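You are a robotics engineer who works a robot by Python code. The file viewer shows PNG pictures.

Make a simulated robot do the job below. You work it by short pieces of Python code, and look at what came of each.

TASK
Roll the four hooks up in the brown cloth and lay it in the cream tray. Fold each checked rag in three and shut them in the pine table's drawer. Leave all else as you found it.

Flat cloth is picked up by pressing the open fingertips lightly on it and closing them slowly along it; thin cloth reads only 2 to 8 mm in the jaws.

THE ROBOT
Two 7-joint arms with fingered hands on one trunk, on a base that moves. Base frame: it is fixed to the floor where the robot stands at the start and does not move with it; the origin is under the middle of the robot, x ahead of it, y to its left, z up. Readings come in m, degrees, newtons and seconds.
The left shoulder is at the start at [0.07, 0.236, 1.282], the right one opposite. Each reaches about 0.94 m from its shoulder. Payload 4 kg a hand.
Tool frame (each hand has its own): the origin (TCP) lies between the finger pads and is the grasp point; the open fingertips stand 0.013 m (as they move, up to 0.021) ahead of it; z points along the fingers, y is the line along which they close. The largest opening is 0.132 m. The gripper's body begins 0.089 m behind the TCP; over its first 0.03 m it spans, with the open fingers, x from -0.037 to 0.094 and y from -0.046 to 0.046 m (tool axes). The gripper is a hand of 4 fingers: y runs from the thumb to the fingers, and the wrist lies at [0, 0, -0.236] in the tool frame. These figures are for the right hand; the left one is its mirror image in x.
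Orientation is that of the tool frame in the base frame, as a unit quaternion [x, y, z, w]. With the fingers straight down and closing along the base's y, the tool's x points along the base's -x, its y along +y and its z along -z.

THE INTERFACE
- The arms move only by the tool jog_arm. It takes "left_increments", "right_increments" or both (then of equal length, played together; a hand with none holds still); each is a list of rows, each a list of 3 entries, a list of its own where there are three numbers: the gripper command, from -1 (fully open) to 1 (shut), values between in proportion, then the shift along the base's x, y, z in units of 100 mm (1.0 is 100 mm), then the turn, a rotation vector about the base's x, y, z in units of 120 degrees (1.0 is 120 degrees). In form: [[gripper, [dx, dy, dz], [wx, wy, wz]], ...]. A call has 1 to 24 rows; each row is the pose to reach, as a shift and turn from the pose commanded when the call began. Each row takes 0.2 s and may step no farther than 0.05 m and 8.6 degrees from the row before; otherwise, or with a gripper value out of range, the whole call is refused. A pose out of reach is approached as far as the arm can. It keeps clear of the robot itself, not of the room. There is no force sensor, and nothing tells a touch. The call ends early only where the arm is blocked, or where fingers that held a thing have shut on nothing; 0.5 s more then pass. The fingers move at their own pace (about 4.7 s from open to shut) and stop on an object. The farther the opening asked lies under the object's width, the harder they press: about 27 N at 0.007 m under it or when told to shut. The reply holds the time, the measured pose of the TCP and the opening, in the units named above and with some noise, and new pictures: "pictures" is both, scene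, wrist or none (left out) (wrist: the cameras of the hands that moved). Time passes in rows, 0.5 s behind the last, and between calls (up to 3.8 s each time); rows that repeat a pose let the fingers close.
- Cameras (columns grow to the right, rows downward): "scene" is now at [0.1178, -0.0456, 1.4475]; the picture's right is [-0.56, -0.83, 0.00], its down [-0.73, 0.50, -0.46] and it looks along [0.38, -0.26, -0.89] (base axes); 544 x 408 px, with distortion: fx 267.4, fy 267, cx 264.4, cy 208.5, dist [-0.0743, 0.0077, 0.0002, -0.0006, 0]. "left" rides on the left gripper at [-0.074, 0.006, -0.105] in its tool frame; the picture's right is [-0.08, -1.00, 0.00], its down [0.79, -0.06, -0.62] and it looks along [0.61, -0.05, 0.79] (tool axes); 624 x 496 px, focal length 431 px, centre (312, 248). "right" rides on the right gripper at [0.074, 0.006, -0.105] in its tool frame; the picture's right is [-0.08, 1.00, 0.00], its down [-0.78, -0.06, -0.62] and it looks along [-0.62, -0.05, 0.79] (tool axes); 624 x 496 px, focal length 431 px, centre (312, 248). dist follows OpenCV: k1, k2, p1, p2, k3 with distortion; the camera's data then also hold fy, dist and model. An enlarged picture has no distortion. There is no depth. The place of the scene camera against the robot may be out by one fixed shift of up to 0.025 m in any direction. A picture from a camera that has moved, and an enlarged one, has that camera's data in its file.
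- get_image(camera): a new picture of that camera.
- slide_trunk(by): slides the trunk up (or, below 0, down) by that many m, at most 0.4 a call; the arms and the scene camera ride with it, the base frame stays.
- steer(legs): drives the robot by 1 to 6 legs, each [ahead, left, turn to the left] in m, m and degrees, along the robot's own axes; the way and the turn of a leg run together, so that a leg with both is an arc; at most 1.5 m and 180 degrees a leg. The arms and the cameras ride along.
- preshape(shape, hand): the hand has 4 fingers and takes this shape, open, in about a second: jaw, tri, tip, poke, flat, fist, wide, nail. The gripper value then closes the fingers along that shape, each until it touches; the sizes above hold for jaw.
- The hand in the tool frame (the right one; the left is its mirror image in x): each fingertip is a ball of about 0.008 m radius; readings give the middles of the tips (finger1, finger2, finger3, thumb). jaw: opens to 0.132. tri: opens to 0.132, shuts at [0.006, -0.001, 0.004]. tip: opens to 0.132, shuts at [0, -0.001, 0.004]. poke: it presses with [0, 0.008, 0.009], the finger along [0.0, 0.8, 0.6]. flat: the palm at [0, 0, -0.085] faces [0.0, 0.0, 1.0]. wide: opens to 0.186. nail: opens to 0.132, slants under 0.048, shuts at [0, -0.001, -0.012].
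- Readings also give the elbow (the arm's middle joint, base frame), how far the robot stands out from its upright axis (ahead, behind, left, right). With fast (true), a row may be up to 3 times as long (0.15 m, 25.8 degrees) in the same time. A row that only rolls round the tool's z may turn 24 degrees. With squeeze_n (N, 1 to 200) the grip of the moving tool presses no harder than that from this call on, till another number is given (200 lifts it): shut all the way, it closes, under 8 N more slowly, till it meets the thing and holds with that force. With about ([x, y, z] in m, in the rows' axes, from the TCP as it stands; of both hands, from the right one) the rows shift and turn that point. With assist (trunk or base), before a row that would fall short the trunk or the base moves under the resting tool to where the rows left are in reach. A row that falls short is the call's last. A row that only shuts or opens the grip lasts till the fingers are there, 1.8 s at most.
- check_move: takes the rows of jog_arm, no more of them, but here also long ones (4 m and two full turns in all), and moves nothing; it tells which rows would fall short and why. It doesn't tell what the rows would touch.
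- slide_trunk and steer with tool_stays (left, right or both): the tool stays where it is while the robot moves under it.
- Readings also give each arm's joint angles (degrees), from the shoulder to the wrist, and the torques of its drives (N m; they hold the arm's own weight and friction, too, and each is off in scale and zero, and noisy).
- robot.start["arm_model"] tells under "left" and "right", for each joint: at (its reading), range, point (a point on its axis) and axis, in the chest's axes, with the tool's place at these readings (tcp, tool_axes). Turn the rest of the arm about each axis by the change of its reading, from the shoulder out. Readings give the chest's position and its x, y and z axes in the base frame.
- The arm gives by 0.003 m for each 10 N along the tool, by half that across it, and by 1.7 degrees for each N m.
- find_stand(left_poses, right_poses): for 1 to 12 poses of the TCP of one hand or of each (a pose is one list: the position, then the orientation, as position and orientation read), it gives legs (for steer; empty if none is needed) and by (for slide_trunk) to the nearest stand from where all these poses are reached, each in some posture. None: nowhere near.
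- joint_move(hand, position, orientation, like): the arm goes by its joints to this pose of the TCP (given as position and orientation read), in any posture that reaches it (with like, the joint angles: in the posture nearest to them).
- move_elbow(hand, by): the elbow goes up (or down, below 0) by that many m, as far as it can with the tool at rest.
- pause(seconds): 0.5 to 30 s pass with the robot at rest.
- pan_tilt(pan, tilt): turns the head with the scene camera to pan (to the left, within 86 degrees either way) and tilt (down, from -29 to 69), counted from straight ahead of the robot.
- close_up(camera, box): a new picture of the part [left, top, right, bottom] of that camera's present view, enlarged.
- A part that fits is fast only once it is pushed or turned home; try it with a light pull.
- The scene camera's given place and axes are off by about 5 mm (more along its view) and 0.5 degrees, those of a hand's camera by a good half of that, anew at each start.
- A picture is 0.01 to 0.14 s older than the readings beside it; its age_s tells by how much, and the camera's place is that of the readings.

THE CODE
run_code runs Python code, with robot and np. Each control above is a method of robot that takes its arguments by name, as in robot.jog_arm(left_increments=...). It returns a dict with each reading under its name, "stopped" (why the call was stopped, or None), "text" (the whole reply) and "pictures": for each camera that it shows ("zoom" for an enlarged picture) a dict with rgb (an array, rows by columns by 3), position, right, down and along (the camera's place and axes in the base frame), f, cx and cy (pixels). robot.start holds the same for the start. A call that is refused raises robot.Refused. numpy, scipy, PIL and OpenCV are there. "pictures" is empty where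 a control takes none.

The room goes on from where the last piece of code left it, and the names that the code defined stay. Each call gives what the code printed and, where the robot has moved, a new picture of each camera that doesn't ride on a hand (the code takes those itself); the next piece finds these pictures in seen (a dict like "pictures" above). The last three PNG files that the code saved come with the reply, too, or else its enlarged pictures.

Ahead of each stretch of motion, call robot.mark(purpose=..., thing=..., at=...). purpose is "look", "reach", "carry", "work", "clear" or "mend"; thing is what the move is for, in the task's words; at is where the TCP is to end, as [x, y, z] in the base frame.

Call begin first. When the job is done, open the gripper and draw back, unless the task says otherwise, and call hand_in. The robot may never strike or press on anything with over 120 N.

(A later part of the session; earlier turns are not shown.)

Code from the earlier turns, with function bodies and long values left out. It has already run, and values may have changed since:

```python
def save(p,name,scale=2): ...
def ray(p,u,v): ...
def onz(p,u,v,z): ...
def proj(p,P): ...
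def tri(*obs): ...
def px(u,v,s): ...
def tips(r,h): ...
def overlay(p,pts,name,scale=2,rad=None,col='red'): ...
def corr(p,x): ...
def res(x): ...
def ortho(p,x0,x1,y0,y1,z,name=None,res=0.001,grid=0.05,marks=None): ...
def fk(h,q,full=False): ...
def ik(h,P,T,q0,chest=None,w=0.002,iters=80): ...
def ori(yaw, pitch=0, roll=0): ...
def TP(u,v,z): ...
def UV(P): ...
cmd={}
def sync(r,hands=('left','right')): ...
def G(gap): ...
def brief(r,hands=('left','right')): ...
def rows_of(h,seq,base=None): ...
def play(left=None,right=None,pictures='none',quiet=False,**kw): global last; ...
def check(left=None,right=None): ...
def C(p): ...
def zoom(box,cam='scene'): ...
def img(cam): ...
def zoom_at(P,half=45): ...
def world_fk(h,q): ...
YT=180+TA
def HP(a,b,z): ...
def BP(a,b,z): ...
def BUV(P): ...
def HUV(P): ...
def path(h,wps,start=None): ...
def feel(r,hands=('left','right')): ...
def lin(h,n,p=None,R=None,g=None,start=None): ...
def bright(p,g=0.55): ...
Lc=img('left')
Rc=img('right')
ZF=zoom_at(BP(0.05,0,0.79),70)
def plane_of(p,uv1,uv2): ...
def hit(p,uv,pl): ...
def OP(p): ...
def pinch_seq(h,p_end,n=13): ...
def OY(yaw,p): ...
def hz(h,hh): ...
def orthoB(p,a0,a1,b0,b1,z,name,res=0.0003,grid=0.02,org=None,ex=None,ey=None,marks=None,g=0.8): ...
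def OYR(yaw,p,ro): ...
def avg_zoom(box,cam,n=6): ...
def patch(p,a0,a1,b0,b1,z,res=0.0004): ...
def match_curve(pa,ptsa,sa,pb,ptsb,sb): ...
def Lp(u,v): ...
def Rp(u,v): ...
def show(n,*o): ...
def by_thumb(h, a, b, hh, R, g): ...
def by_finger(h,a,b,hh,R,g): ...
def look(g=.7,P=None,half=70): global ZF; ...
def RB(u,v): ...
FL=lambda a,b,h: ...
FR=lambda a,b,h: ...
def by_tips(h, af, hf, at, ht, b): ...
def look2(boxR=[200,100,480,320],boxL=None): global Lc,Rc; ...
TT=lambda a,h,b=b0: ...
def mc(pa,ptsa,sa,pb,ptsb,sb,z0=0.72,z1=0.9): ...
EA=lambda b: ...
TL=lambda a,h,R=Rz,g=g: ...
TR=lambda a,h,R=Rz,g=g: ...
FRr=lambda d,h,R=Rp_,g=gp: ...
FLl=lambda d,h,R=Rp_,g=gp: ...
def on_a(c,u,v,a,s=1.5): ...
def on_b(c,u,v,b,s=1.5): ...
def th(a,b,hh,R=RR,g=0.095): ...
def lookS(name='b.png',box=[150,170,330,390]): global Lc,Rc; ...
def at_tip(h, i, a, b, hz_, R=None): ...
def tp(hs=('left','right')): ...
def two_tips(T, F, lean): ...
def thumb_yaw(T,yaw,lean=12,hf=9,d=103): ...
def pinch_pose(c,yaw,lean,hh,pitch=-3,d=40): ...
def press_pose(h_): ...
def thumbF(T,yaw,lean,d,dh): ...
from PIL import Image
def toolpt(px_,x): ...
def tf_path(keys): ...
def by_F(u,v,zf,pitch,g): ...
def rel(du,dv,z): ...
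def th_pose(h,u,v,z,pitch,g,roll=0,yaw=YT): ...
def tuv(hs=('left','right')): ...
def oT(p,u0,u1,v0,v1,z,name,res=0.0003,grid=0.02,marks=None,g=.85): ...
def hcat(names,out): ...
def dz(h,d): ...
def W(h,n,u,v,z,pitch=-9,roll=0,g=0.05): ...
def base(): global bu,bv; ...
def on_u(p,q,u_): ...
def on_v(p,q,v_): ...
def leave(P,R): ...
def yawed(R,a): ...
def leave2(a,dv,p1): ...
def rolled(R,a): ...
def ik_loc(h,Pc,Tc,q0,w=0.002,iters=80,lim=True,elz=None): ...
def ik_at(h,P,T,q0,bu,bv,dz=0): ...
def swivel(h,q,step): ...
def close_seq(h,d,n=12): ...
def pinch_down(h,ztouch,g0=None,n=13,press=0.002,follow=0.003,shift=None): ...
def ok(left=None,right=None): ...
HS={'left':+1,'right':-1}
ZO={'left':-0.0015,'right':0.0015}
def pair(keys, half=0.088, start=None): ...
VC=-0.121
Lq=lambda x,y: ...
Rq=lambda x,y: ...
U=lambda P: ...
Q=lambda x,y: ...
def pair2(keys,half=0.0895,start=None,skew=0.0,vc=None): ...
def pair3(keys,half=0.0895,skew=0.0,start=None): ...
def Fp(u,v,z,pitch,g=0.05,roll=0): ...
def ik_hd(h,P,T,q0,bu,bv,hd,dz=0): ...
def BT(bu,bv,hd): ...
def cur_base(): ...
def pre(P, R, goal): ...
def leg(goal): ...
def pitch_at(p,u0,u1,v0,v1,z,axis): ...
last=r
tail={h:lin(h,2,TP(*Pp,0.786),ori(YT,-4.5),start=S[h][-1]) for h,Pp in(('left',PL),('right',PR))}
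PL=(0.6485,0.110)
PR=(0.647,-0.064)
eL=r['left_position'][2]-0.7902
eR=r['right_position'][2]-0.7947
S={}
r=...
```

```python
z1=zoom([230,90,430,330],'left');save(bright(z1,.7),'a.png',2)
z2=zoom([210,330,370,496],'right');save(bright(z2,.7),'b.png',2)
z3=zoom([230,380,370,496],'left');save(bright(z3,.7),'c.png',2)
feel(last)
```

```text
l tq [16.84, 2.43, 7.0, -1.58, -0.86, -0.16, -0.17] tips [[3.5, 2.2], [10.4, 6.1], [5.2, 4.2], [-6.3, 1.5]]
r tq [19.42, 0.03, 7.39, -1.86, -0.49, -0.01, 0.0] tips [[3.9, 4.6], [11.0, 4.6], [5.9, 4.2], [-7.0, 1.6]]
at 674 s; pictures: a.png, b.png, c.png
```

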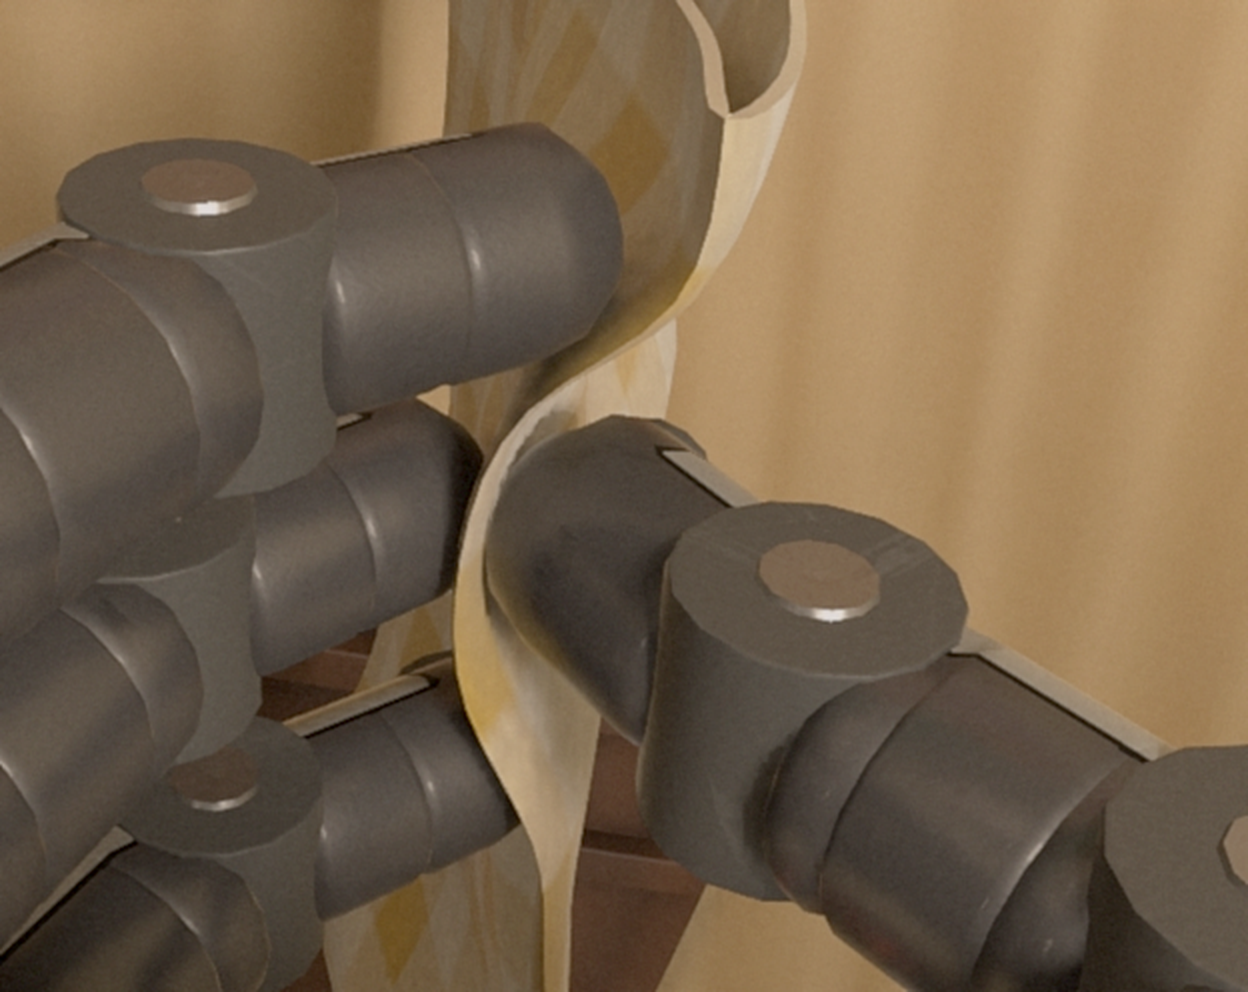

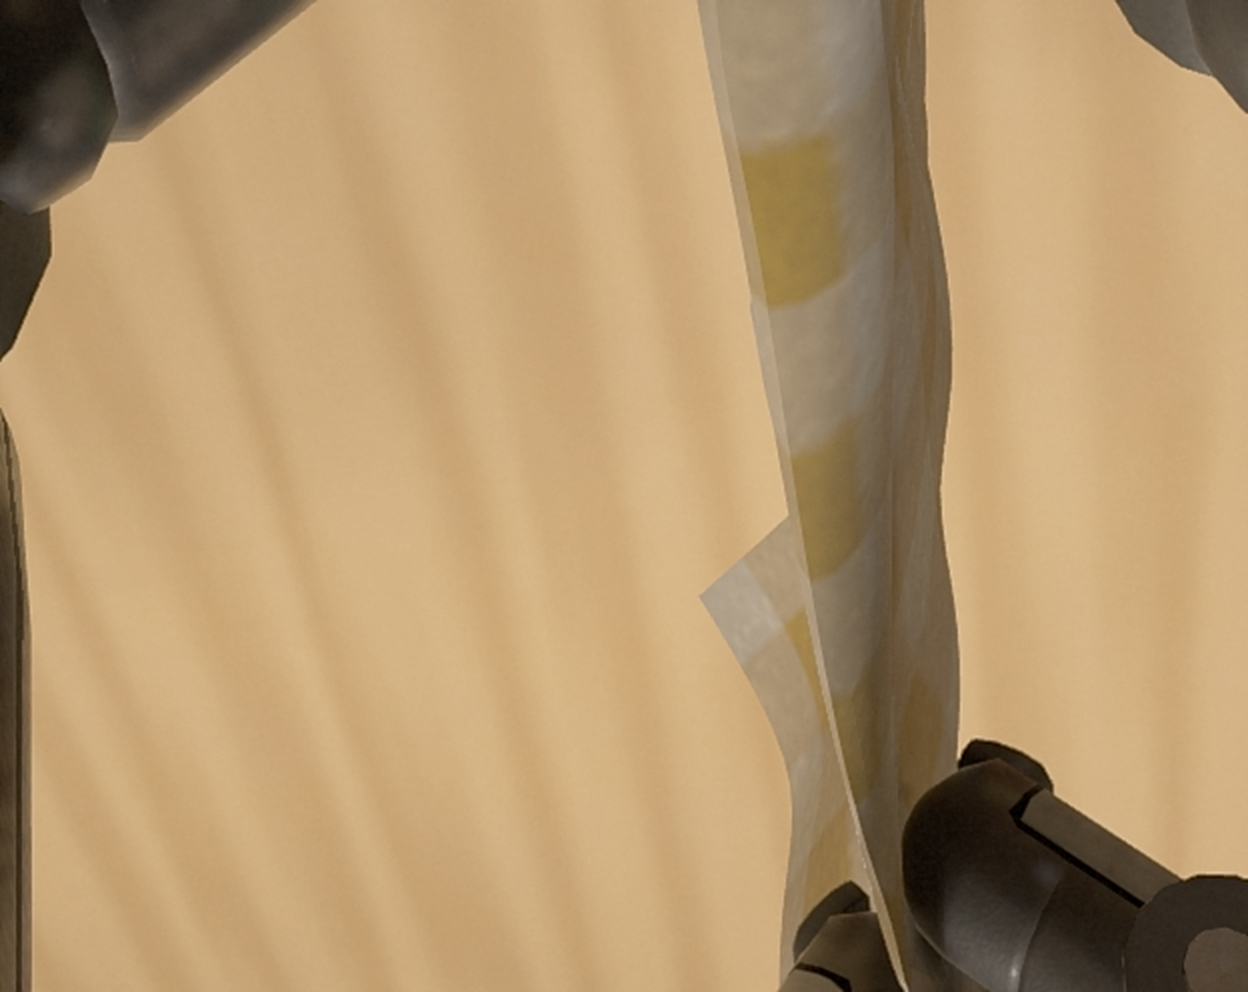

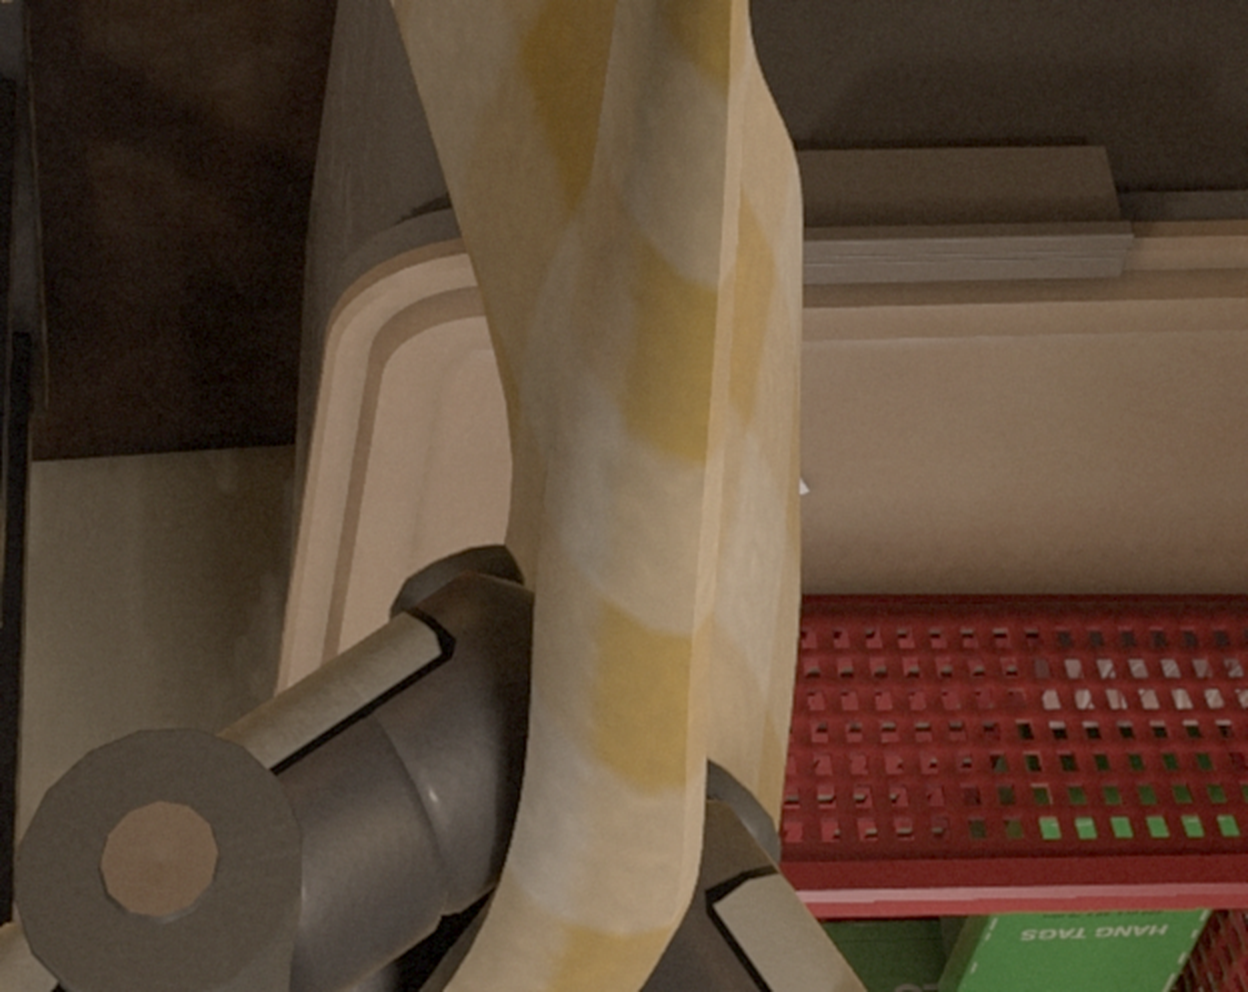

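```python
robot.mark(purpose='carry',thing='yellow checked rag',at=TP(0.31,VC+0.085,0.987).tolist())
r=robot.steer(legs=[[-0.25,0,0]]);last=r;sync(r);base();print(r['stopped']);brief(r)
look(.8,TP(0.31,VC,0.78),110)
```

```text
base -0.129 -0.095 -5.5
None
l uvz [ 0.3076 -0.0363  0.9885] err [0. 0. 0.] gap 0.002 q [112, 18, -110, 119, -71, 6, 10]
r uvz [ 0.3078 -0.2124  0.9918] err [0. 0. 0.] gap 0.0037 q [114, 28, -113, 125, -71, 5, 5]
at 678 s; pictures: scene, a.png, c.png
```

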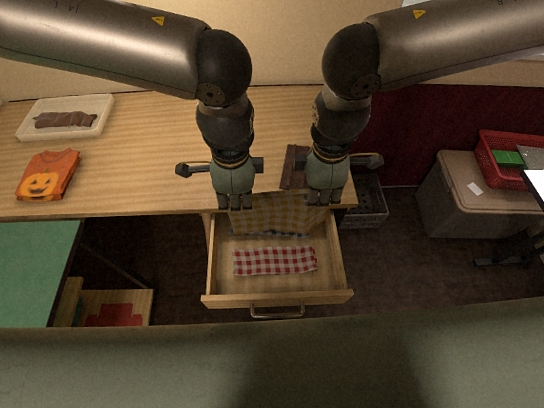

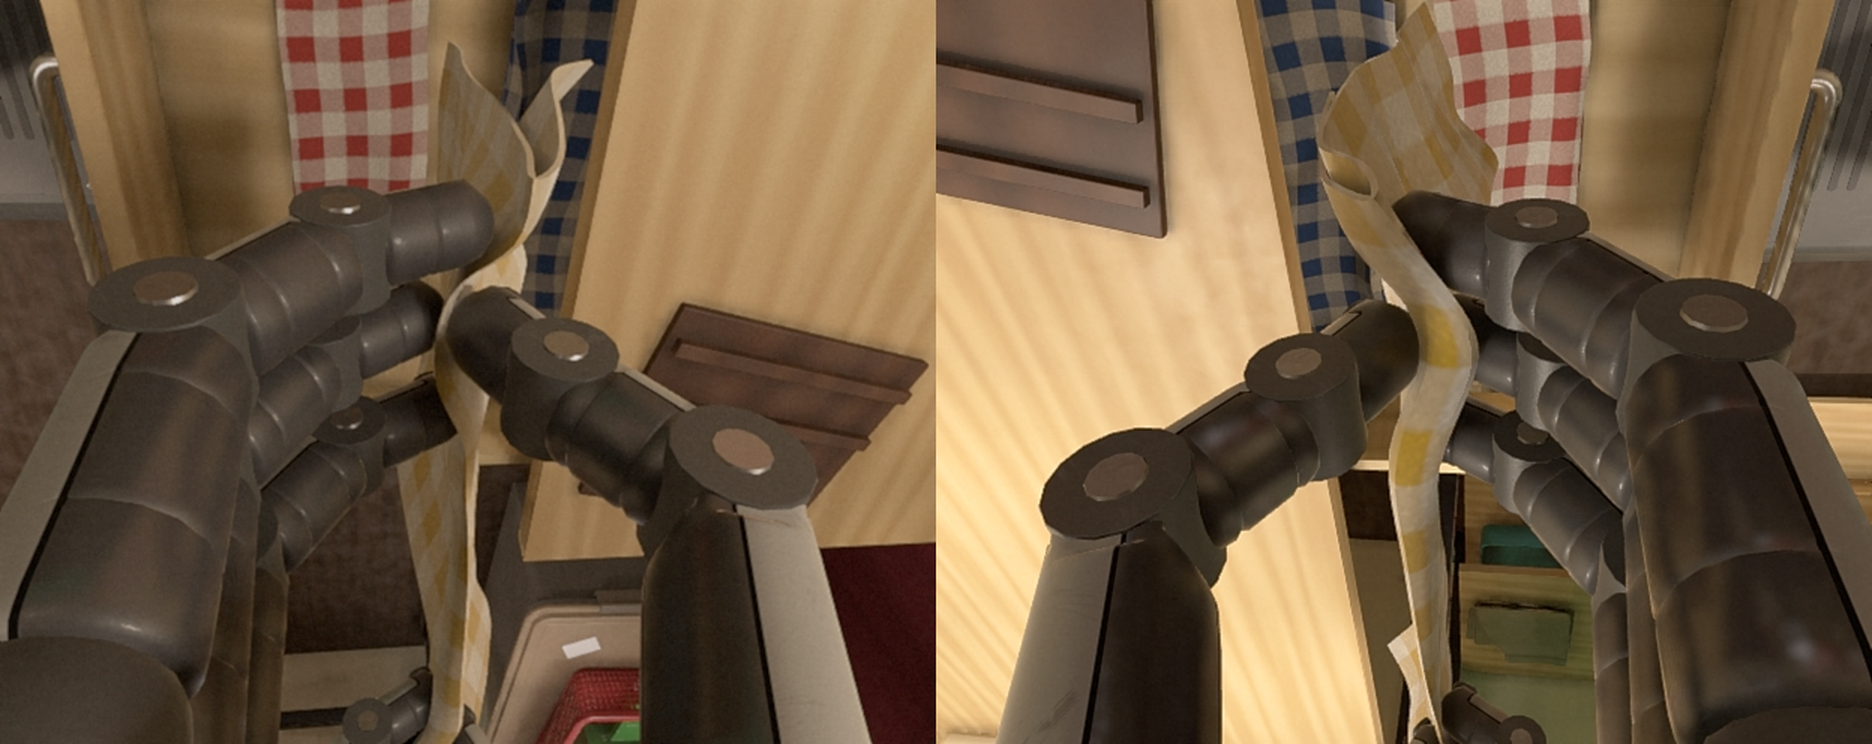

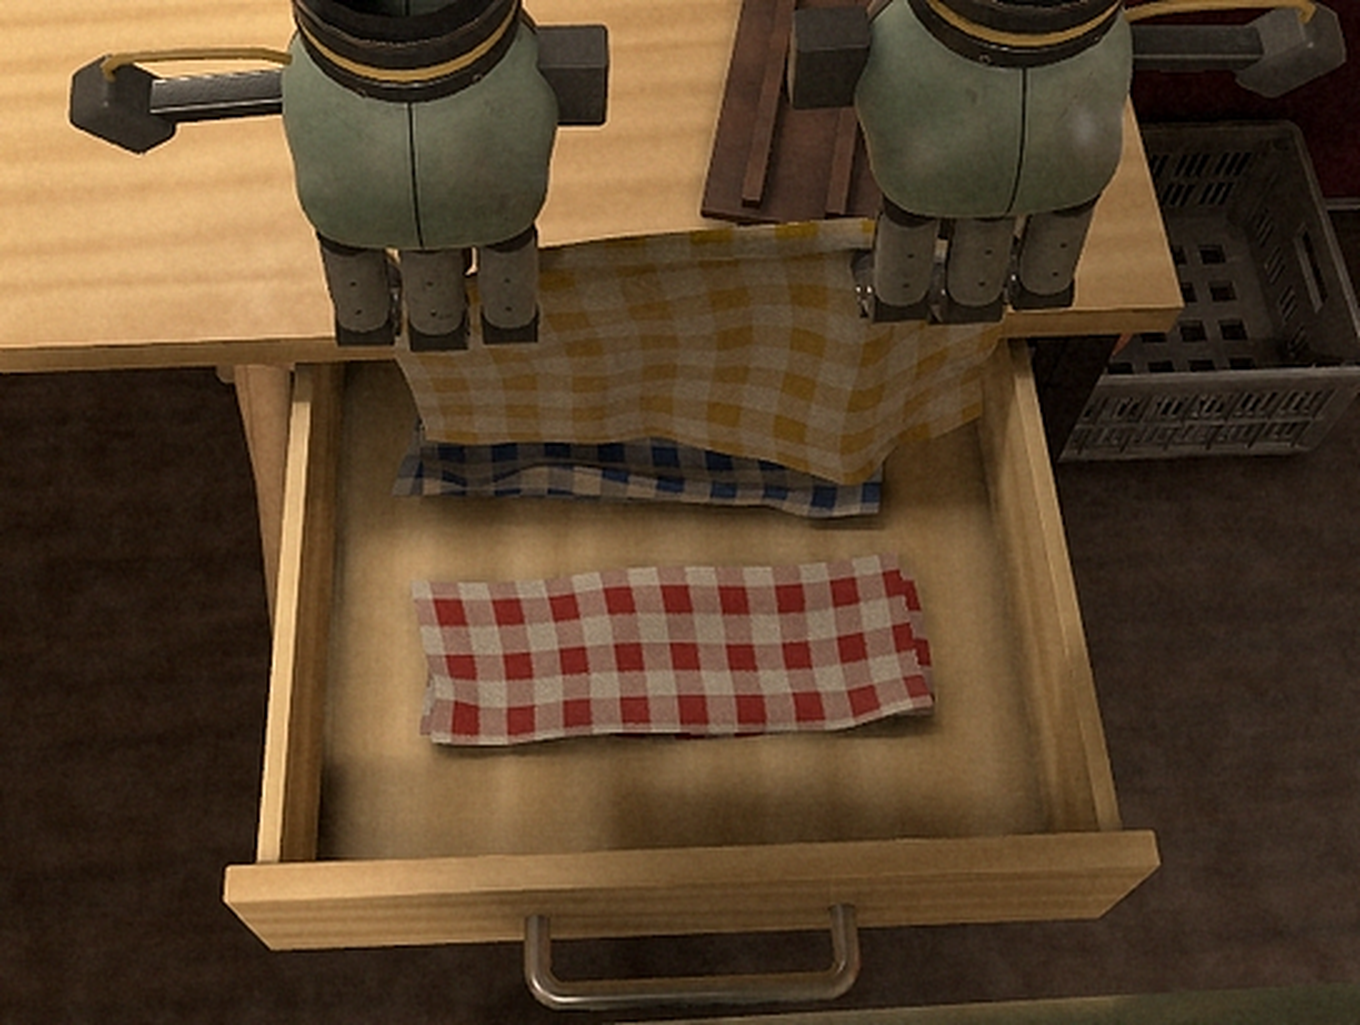

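```python
for o in[((ZF,*Q(425,443)),(Lc,*Lq(450,43))),((ZF,*Q(981,416)),(Rc,*Rq(1425,3))),((ZF,*Q(850,483)),(Rc,*Rq(1497,155)))]:
    X,e=tri(*o);print(U(X),e)
for x,y in[(435,743),(930,712),(415,580),(895,555)]: print('red',U(onz(ZF,*Q(x,y),0.659)))
print('front wall top inner',U(onz(ZF,*Q(400,858),0.748)),U(onz(ZF,*Q(1000,836),0.748)))
```

```text
[323.0, -9.0, 829.0] [0.0014, 0.0014]
[315.0, -254.0, 848.0] [0.0016, 0.0016]
[291.0, -196.0, 835.0] [0.0028, 0.0028]
red [241.0, 2.0, 659.0]
red [246.0, -251.0, 659.0]
red [330.0, 14.0, 659.0]
red [333.0, -244.0, 659.0]
front wall top inner [164.0, 7.0, 748.0] [162.0, -255.0, 748.0]
at 678 s; pictures: none, as the robot has not moved
```

```python
S=pair([(6,0.25,VC,0.905,9,3),(4,0.203,VC,0.832,12,3),(3,0.227,VC,0.808,13,3),(3,0.266,VC,0.787,15,3),(3,0.303,VC,0.765,17,3)],half=0.0885)
if ok(S['left'],S['right']):
    robot.mark(purpose='work',thing='yellow checked rag',at=S['left'][-1][0].tolist())
    r=play(S['left'],S['right'],squeeze_n=10)
    look(.7,TP(0.29,VC,0.69),80)
```

```text
NOTE ["left joints allow a turn about the tool's z of: [190.0, -180.0]", "right joints allow a turn about the tool's z of: [190.0, -180.0]"]
l uvz [ 0.3055 -0.0327  0.7621] err [ 2.4 -0.5 -1.4] gap 0.002 q [85, 9, -127, 107, -60, -32, 6]
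r uvz [ 0.3053 -0.2097  0.7652] err [ 2.3 -0.4 -1.3] gap 0.0037 q [85, 20, -127, 113, -58, -36, 0]
at 684 s; pictures: scene, a.png, c.png
```

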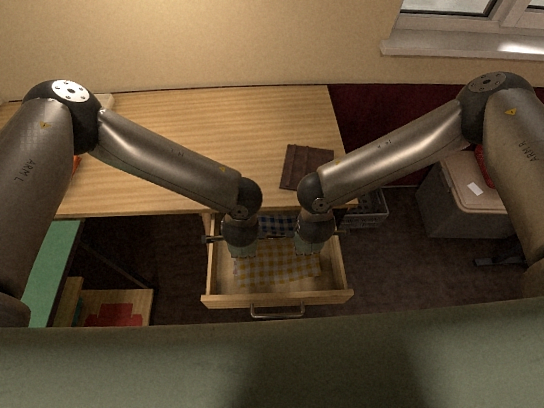

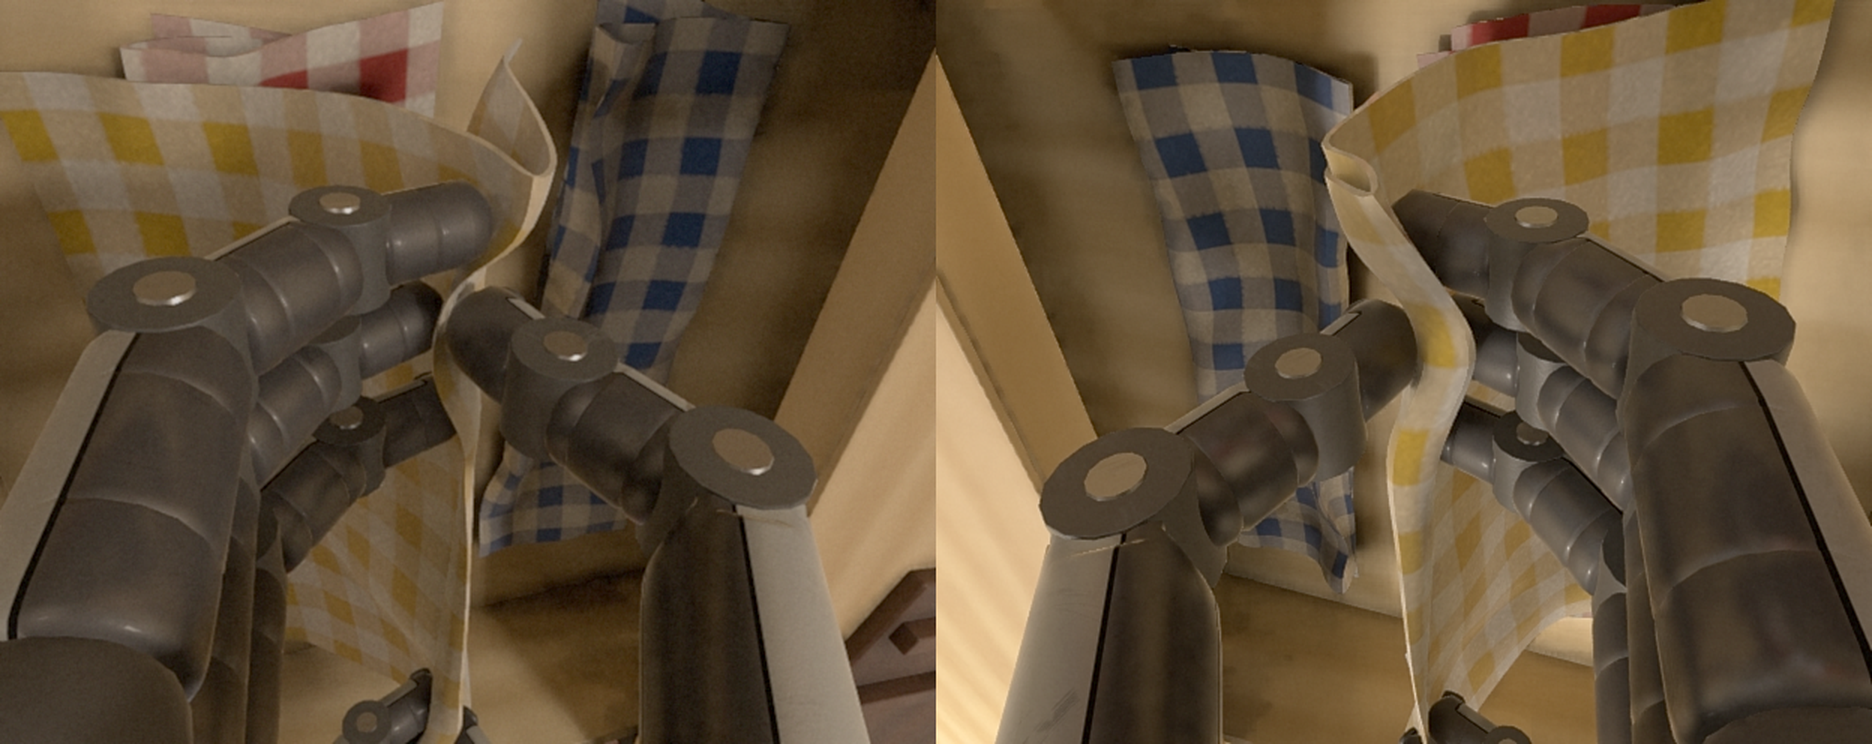

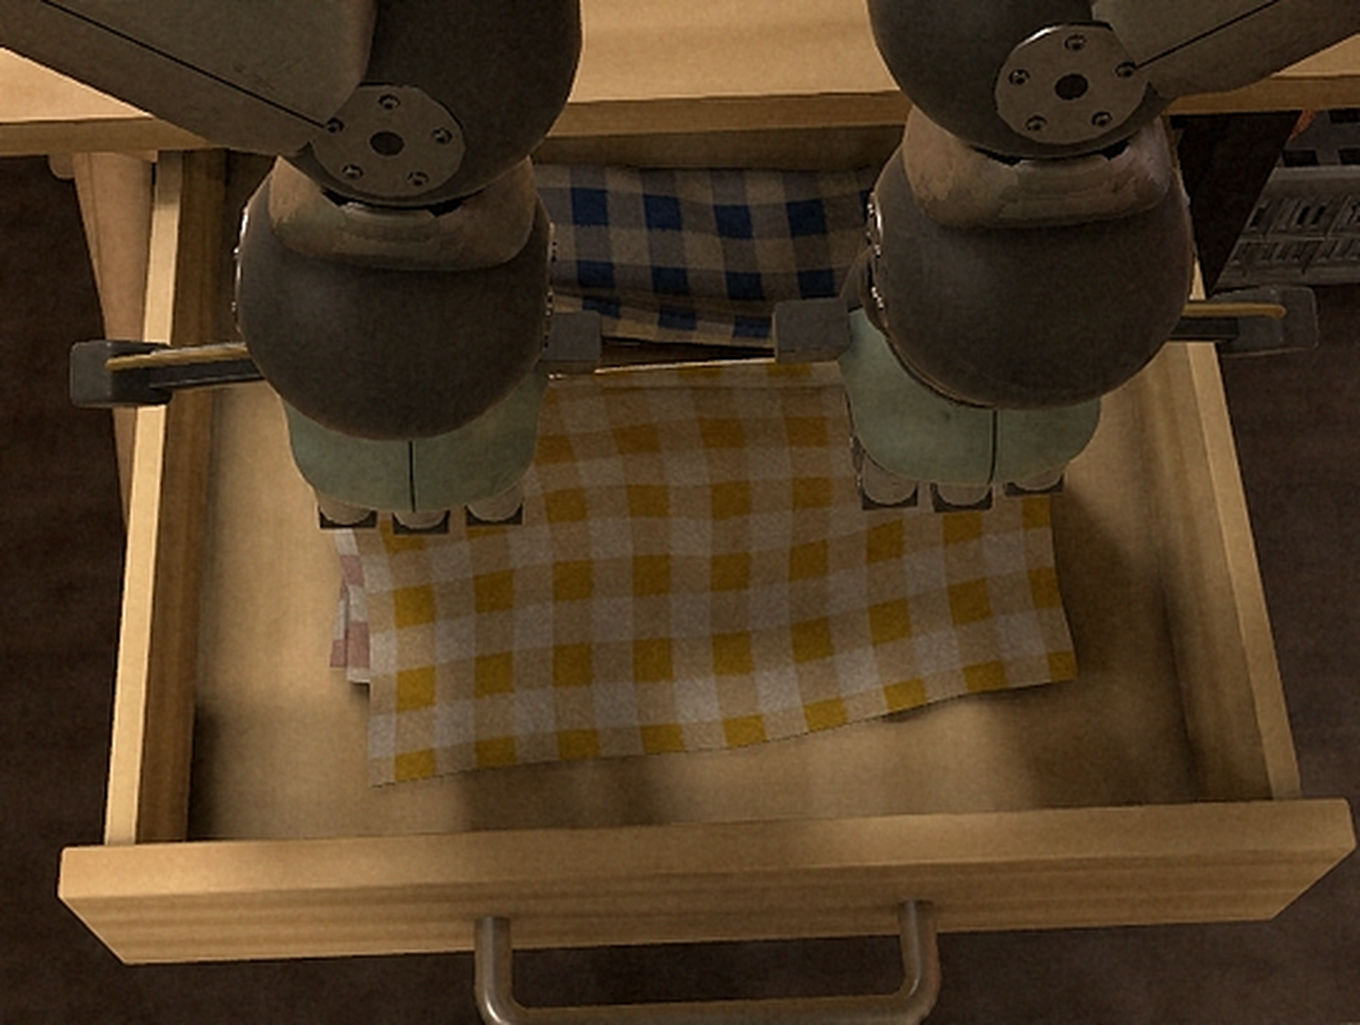

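```python
for x,y in[(370,786),(520,764),(700,750),(900,711),(1078,677)]: print(U(onz(ZF,*Q(x,y),0.655)))
print('L',U(onz(Lc,*Lq(30,175),0.652)),U(onz(Lc,*Lq(70,270),0.652)),' R',U(onz(Rc,*Rq(1830,10),0.657)),U(onz(Rc,*Rq(1783,290),0.657)))
for x,y in[(331,665),(347,680)]: print('red',U(onz(ZF,*Q(x,y),0.659)))
print('red L', U(onz(Lc,*Lq(121,47),0.658)),U(onz(Lc,*Lq(443,3),0.657)))
oT(ZF,0.16,0.42,-0.30,0.06,0.657,'b.png',res=0.0003)
```

```text
[203.0, -5.0, 655.0]
[208.0, -59.0, 655.0]
[210.0, -124.0, 655.0]
[221.0, -198.0, 655.0]
[231.0, -264.0, 655.0]
L [207.0, -32.0, 652.0] [209.0, -62.0, 652.0]  R [221.0, -252.0, 657.0] [212.0, -173.0, 657.0]
red [246.0, 9.0, 659.0]
red [240.0, 3.0, 659.0]
red L [239.0, 3.0, 658.0] [328.0, 16.0, 657.0]
at 684 s; pictures: b.png
```

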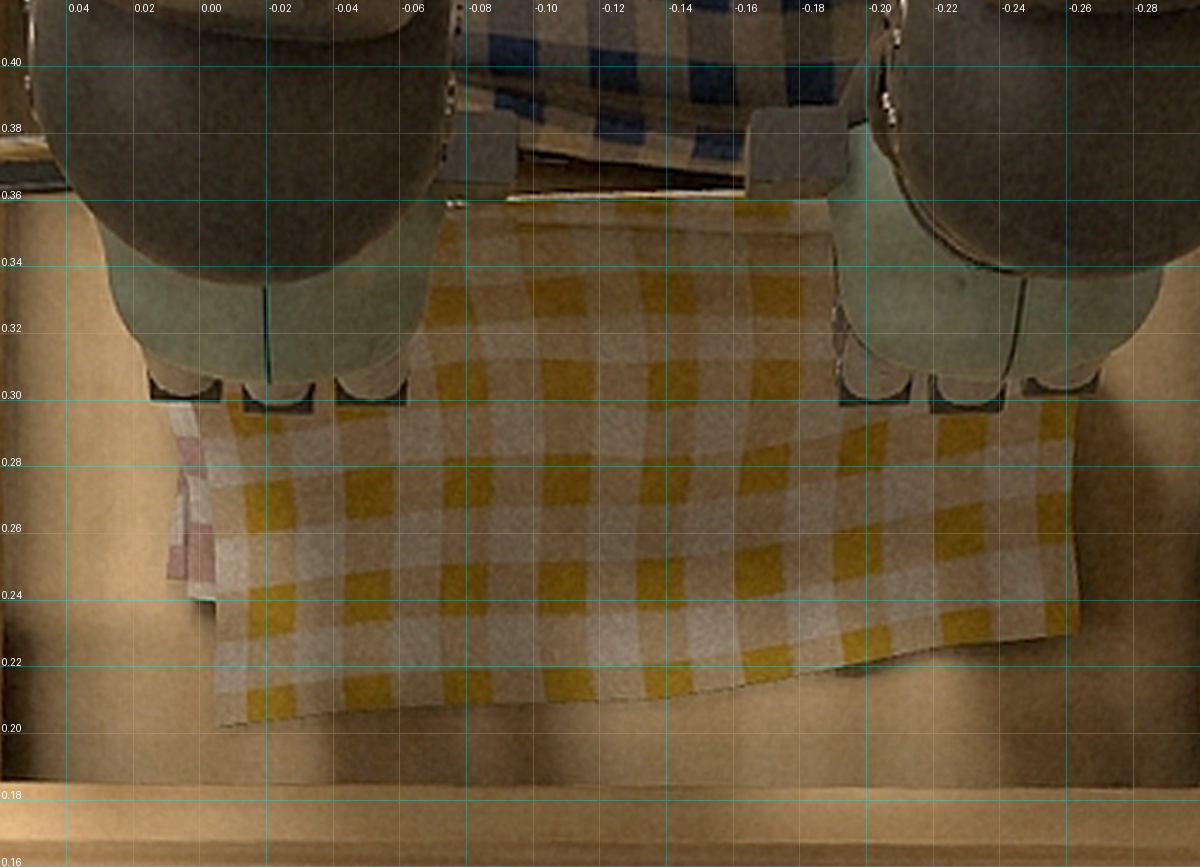

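```python
S={'left':path('left',[(4,TP(0.345,VC+0.0885,0.7665),ori(YT,18,3),0)]),'right':path('right',[(4,TP(0.330,VC-0.0875,0.766),ori(YT,18,-3),0)])}
if ok(S['left'],S['right']):
    r=play(S['left'],S['right'],squeeze_n=10)
    look(.7,TP(0.29,VC,0.69),80);oT(ZF,0.16,0.42,-0.30,0.06,0.659,'c.png',res=0.0003)
```

```text
NOTE ["left joints allow a turn about the tool's z of: [180.0, -190.0]", "right joints allow a turn about the tool's z of: [190.0, -180.0]"]
l uvz [ 0.3469 -0.0327  0.766 ] err [ 1.9 -0.4 -0.5] gap 0.002 q [86, 10, -127, 102, -57, -29, 0]
r uvz [ 0.3327 -0.2086  0.7651] err [ 2.7 -0.4 -0.9] gap 0.0037 q [85, 20, -127, 109, -57, -34, -4]
at 686 s; pictures: scene, a.png, c.png
```

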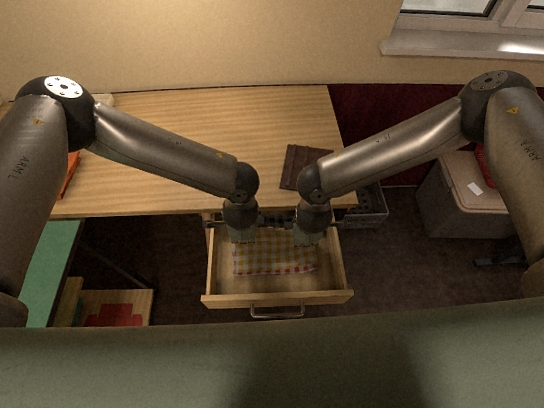

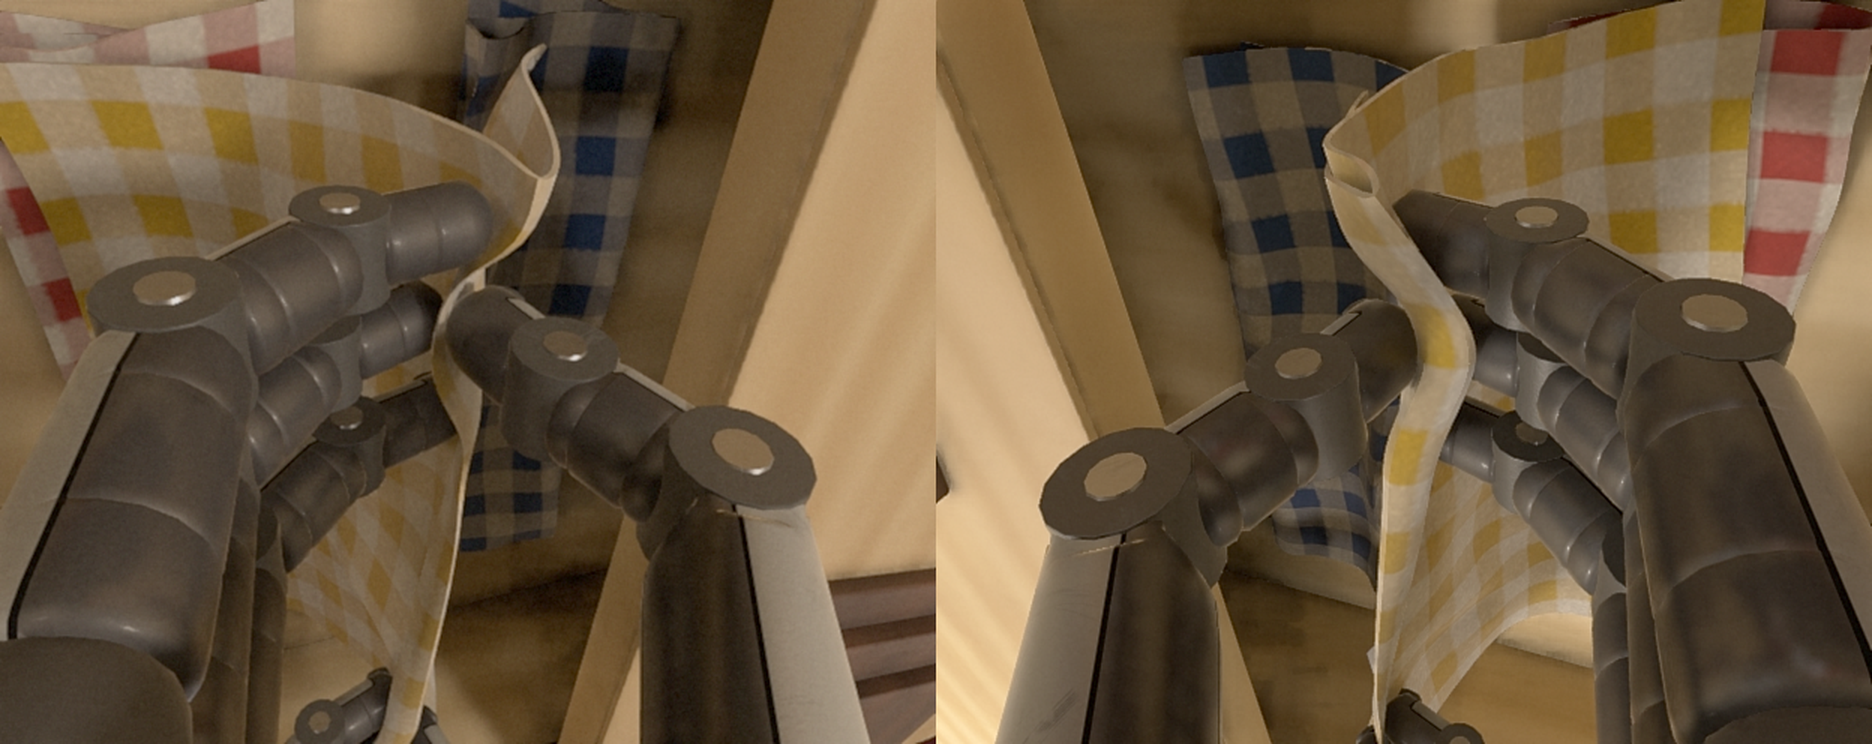

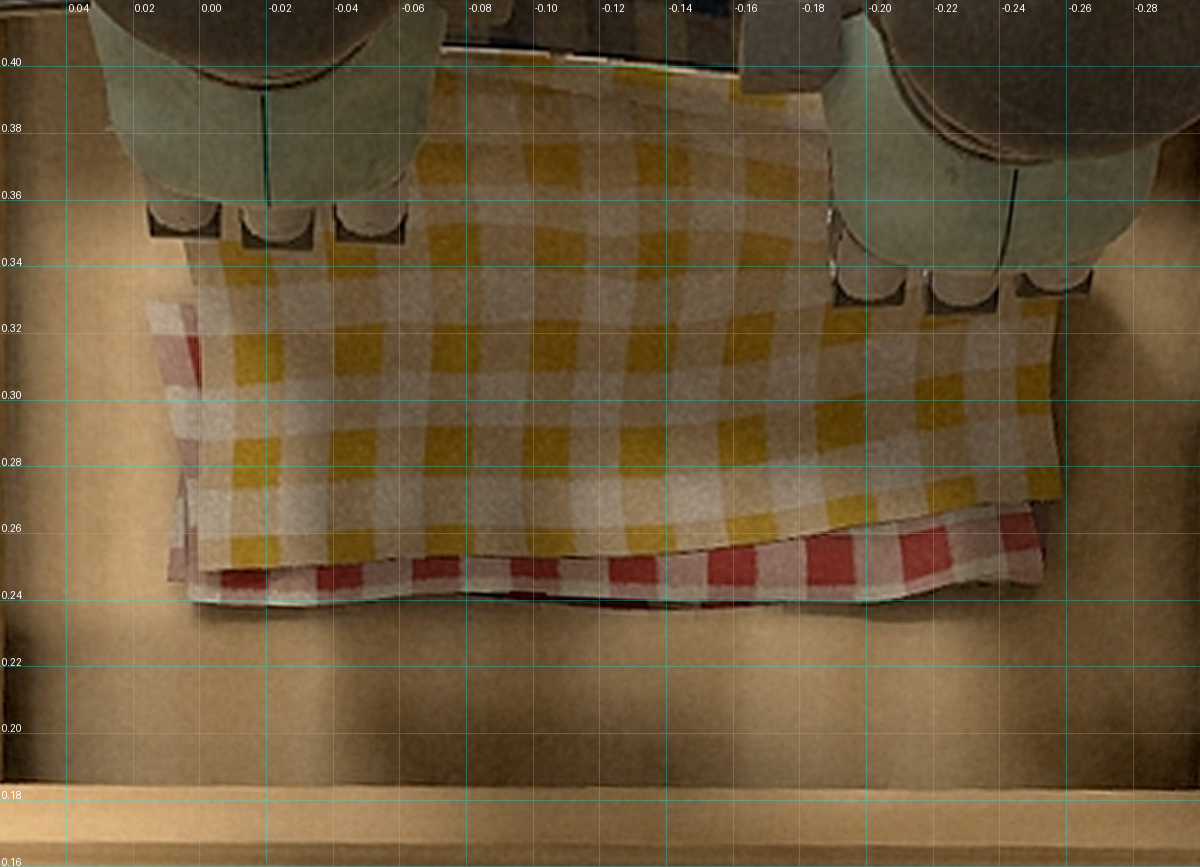

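```python
S={'left':path('left',[(3,TP(0.345,VC+0.0885,0.7465),ori(YT,19,3),0)]),'right':path('right',[(3,TP(0.347,VC-0.0875,0.743),ori(YT,19,-3),0)])}
if ok(S['left'],S['right']):
    r=play(S['left'],S['right'],squeeze_n=10)
    look(.7,TP(0.29,VC,0.69),80);oT(ZF,0.16,0.42,-0.30,0.06,0.663,'c.png',res=0.0003)
```

```text
NOTE ["left joints allow a turn about the tool's z of: [180.0, -210.0]", "right joints allow a turn about the tool's z of: [360.0, -170.0]"]
l uvz [ 0.3476 -0.0323  0.7455] err [ 2.6 -0.1 -1. ] gap 0.002 q [82, 10, -127, 99, -56, -32, -3]
r uvz [ 0.3489 -0.2085  0.742 ] err [ 1.9 -0.2 -1. ] gap 0.0037 q [80, 20, -125, 103, -54, -36, -10]
at 687 s; pictures: scene, a.png, c.png
```

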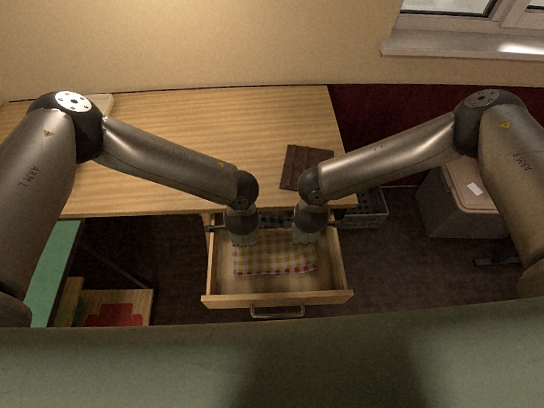

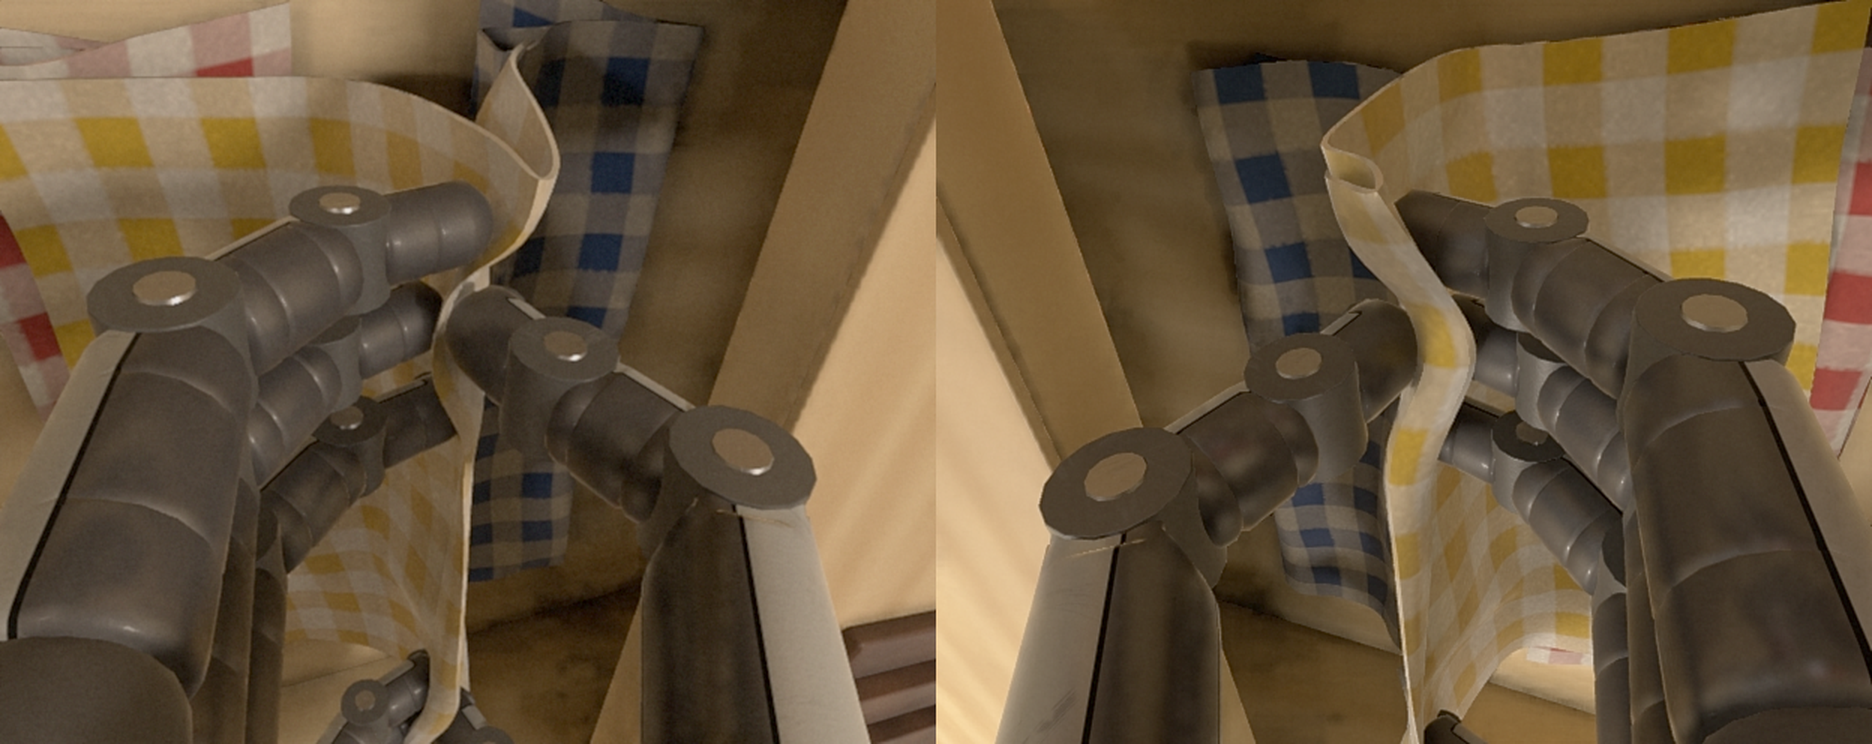

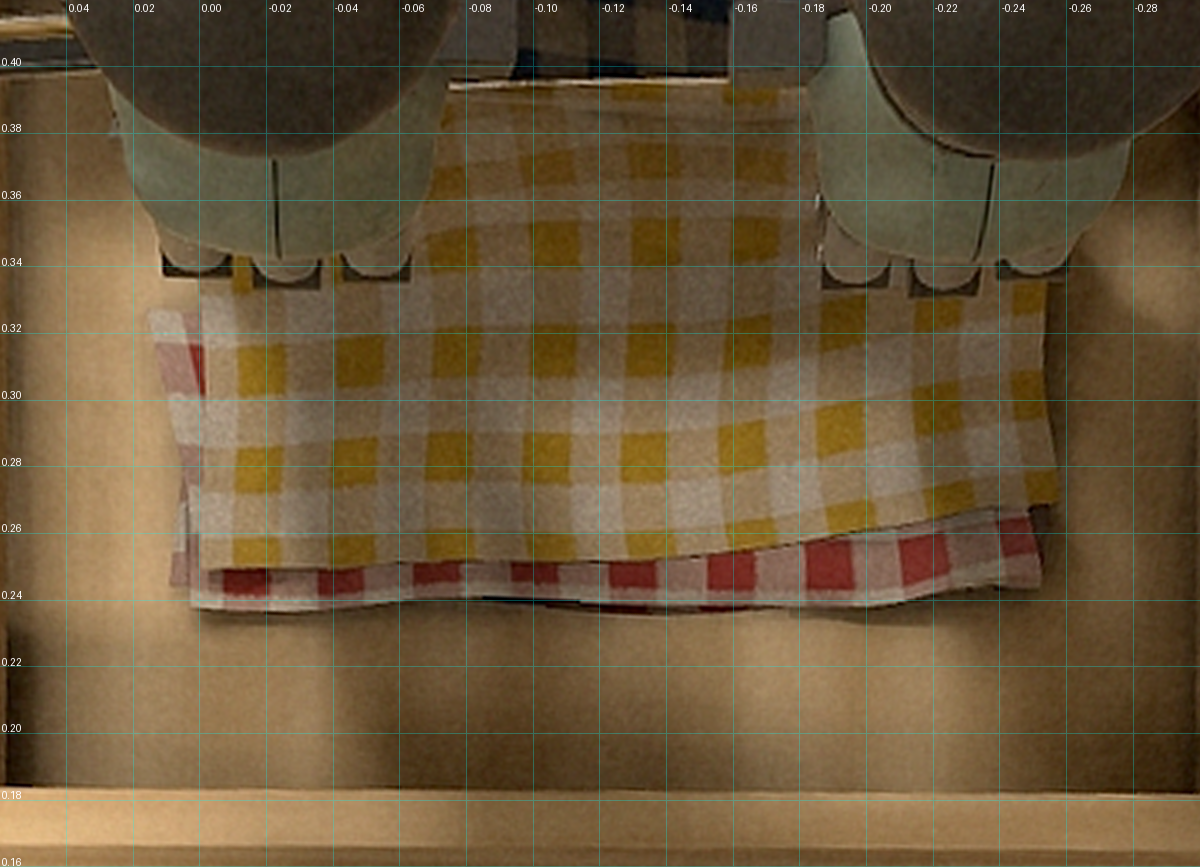

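```python
KL=[(0.324,0.744,20),(0.298,0.733,21),(0.274,0.713,22),(0.260,0.694,22),(0.254,0.6815,21)]
KR=[(0.332,0.740,20),(0.309,0.7305,22),(0.288,0.7135,24),(0.276,0.697,25),(0.271,0.685,26)]
S={'left':path('left',[(2,TP(u,VC+0.088,z),ori(YT,p,3),0) for u,z,p in KL]),'right':path('right',[(2,TP(u,VC-0.0872,z),ori(YT,p,-3),0) for u,z,p in KR])}
if ok(S['left'],S['right']):
    robot.mark(purpose='work',thing='yellow checked rag',at=S['left'][-1][0].tolist())
    r=play(S['left'],S['right'],squeeze_n=10);tuv()
    look(.7,TP(0.29,VC,0.67),70)
```

```text
NOTE ["left joints allow a turn about the tool's z of: [190.0, -360.0]", "right joints allow a turn about the tool's z of: [360.0, -180.0]"]
l uvz [ 0.256  -0.0331  0.6804] err [ 2.  -0.3 -1.1] gap 0.0015 q [68, 10, -126, 101, -57, -50, 0]
r uvz [ 0.2732 -0.2082  0.6842] err [ 2.2 -0.2 -0.8] gap 0.0035 q [66, 21, -126, 106, -48, -59, -12]
left [[254.0, -10.3, -105.6], [248.5, -32.0, -112.0], [253.0, -55.4, -107.9], [262.5, -32.2, -101.7]]
right [[271.7, -232.0, -103.3], [265.3, -208.6, -107.7], [269.1, -185.1, -104.9], [279.3, -208.4, -96.5]]
at 690 s; pictures: scene, a.png, c.png
```

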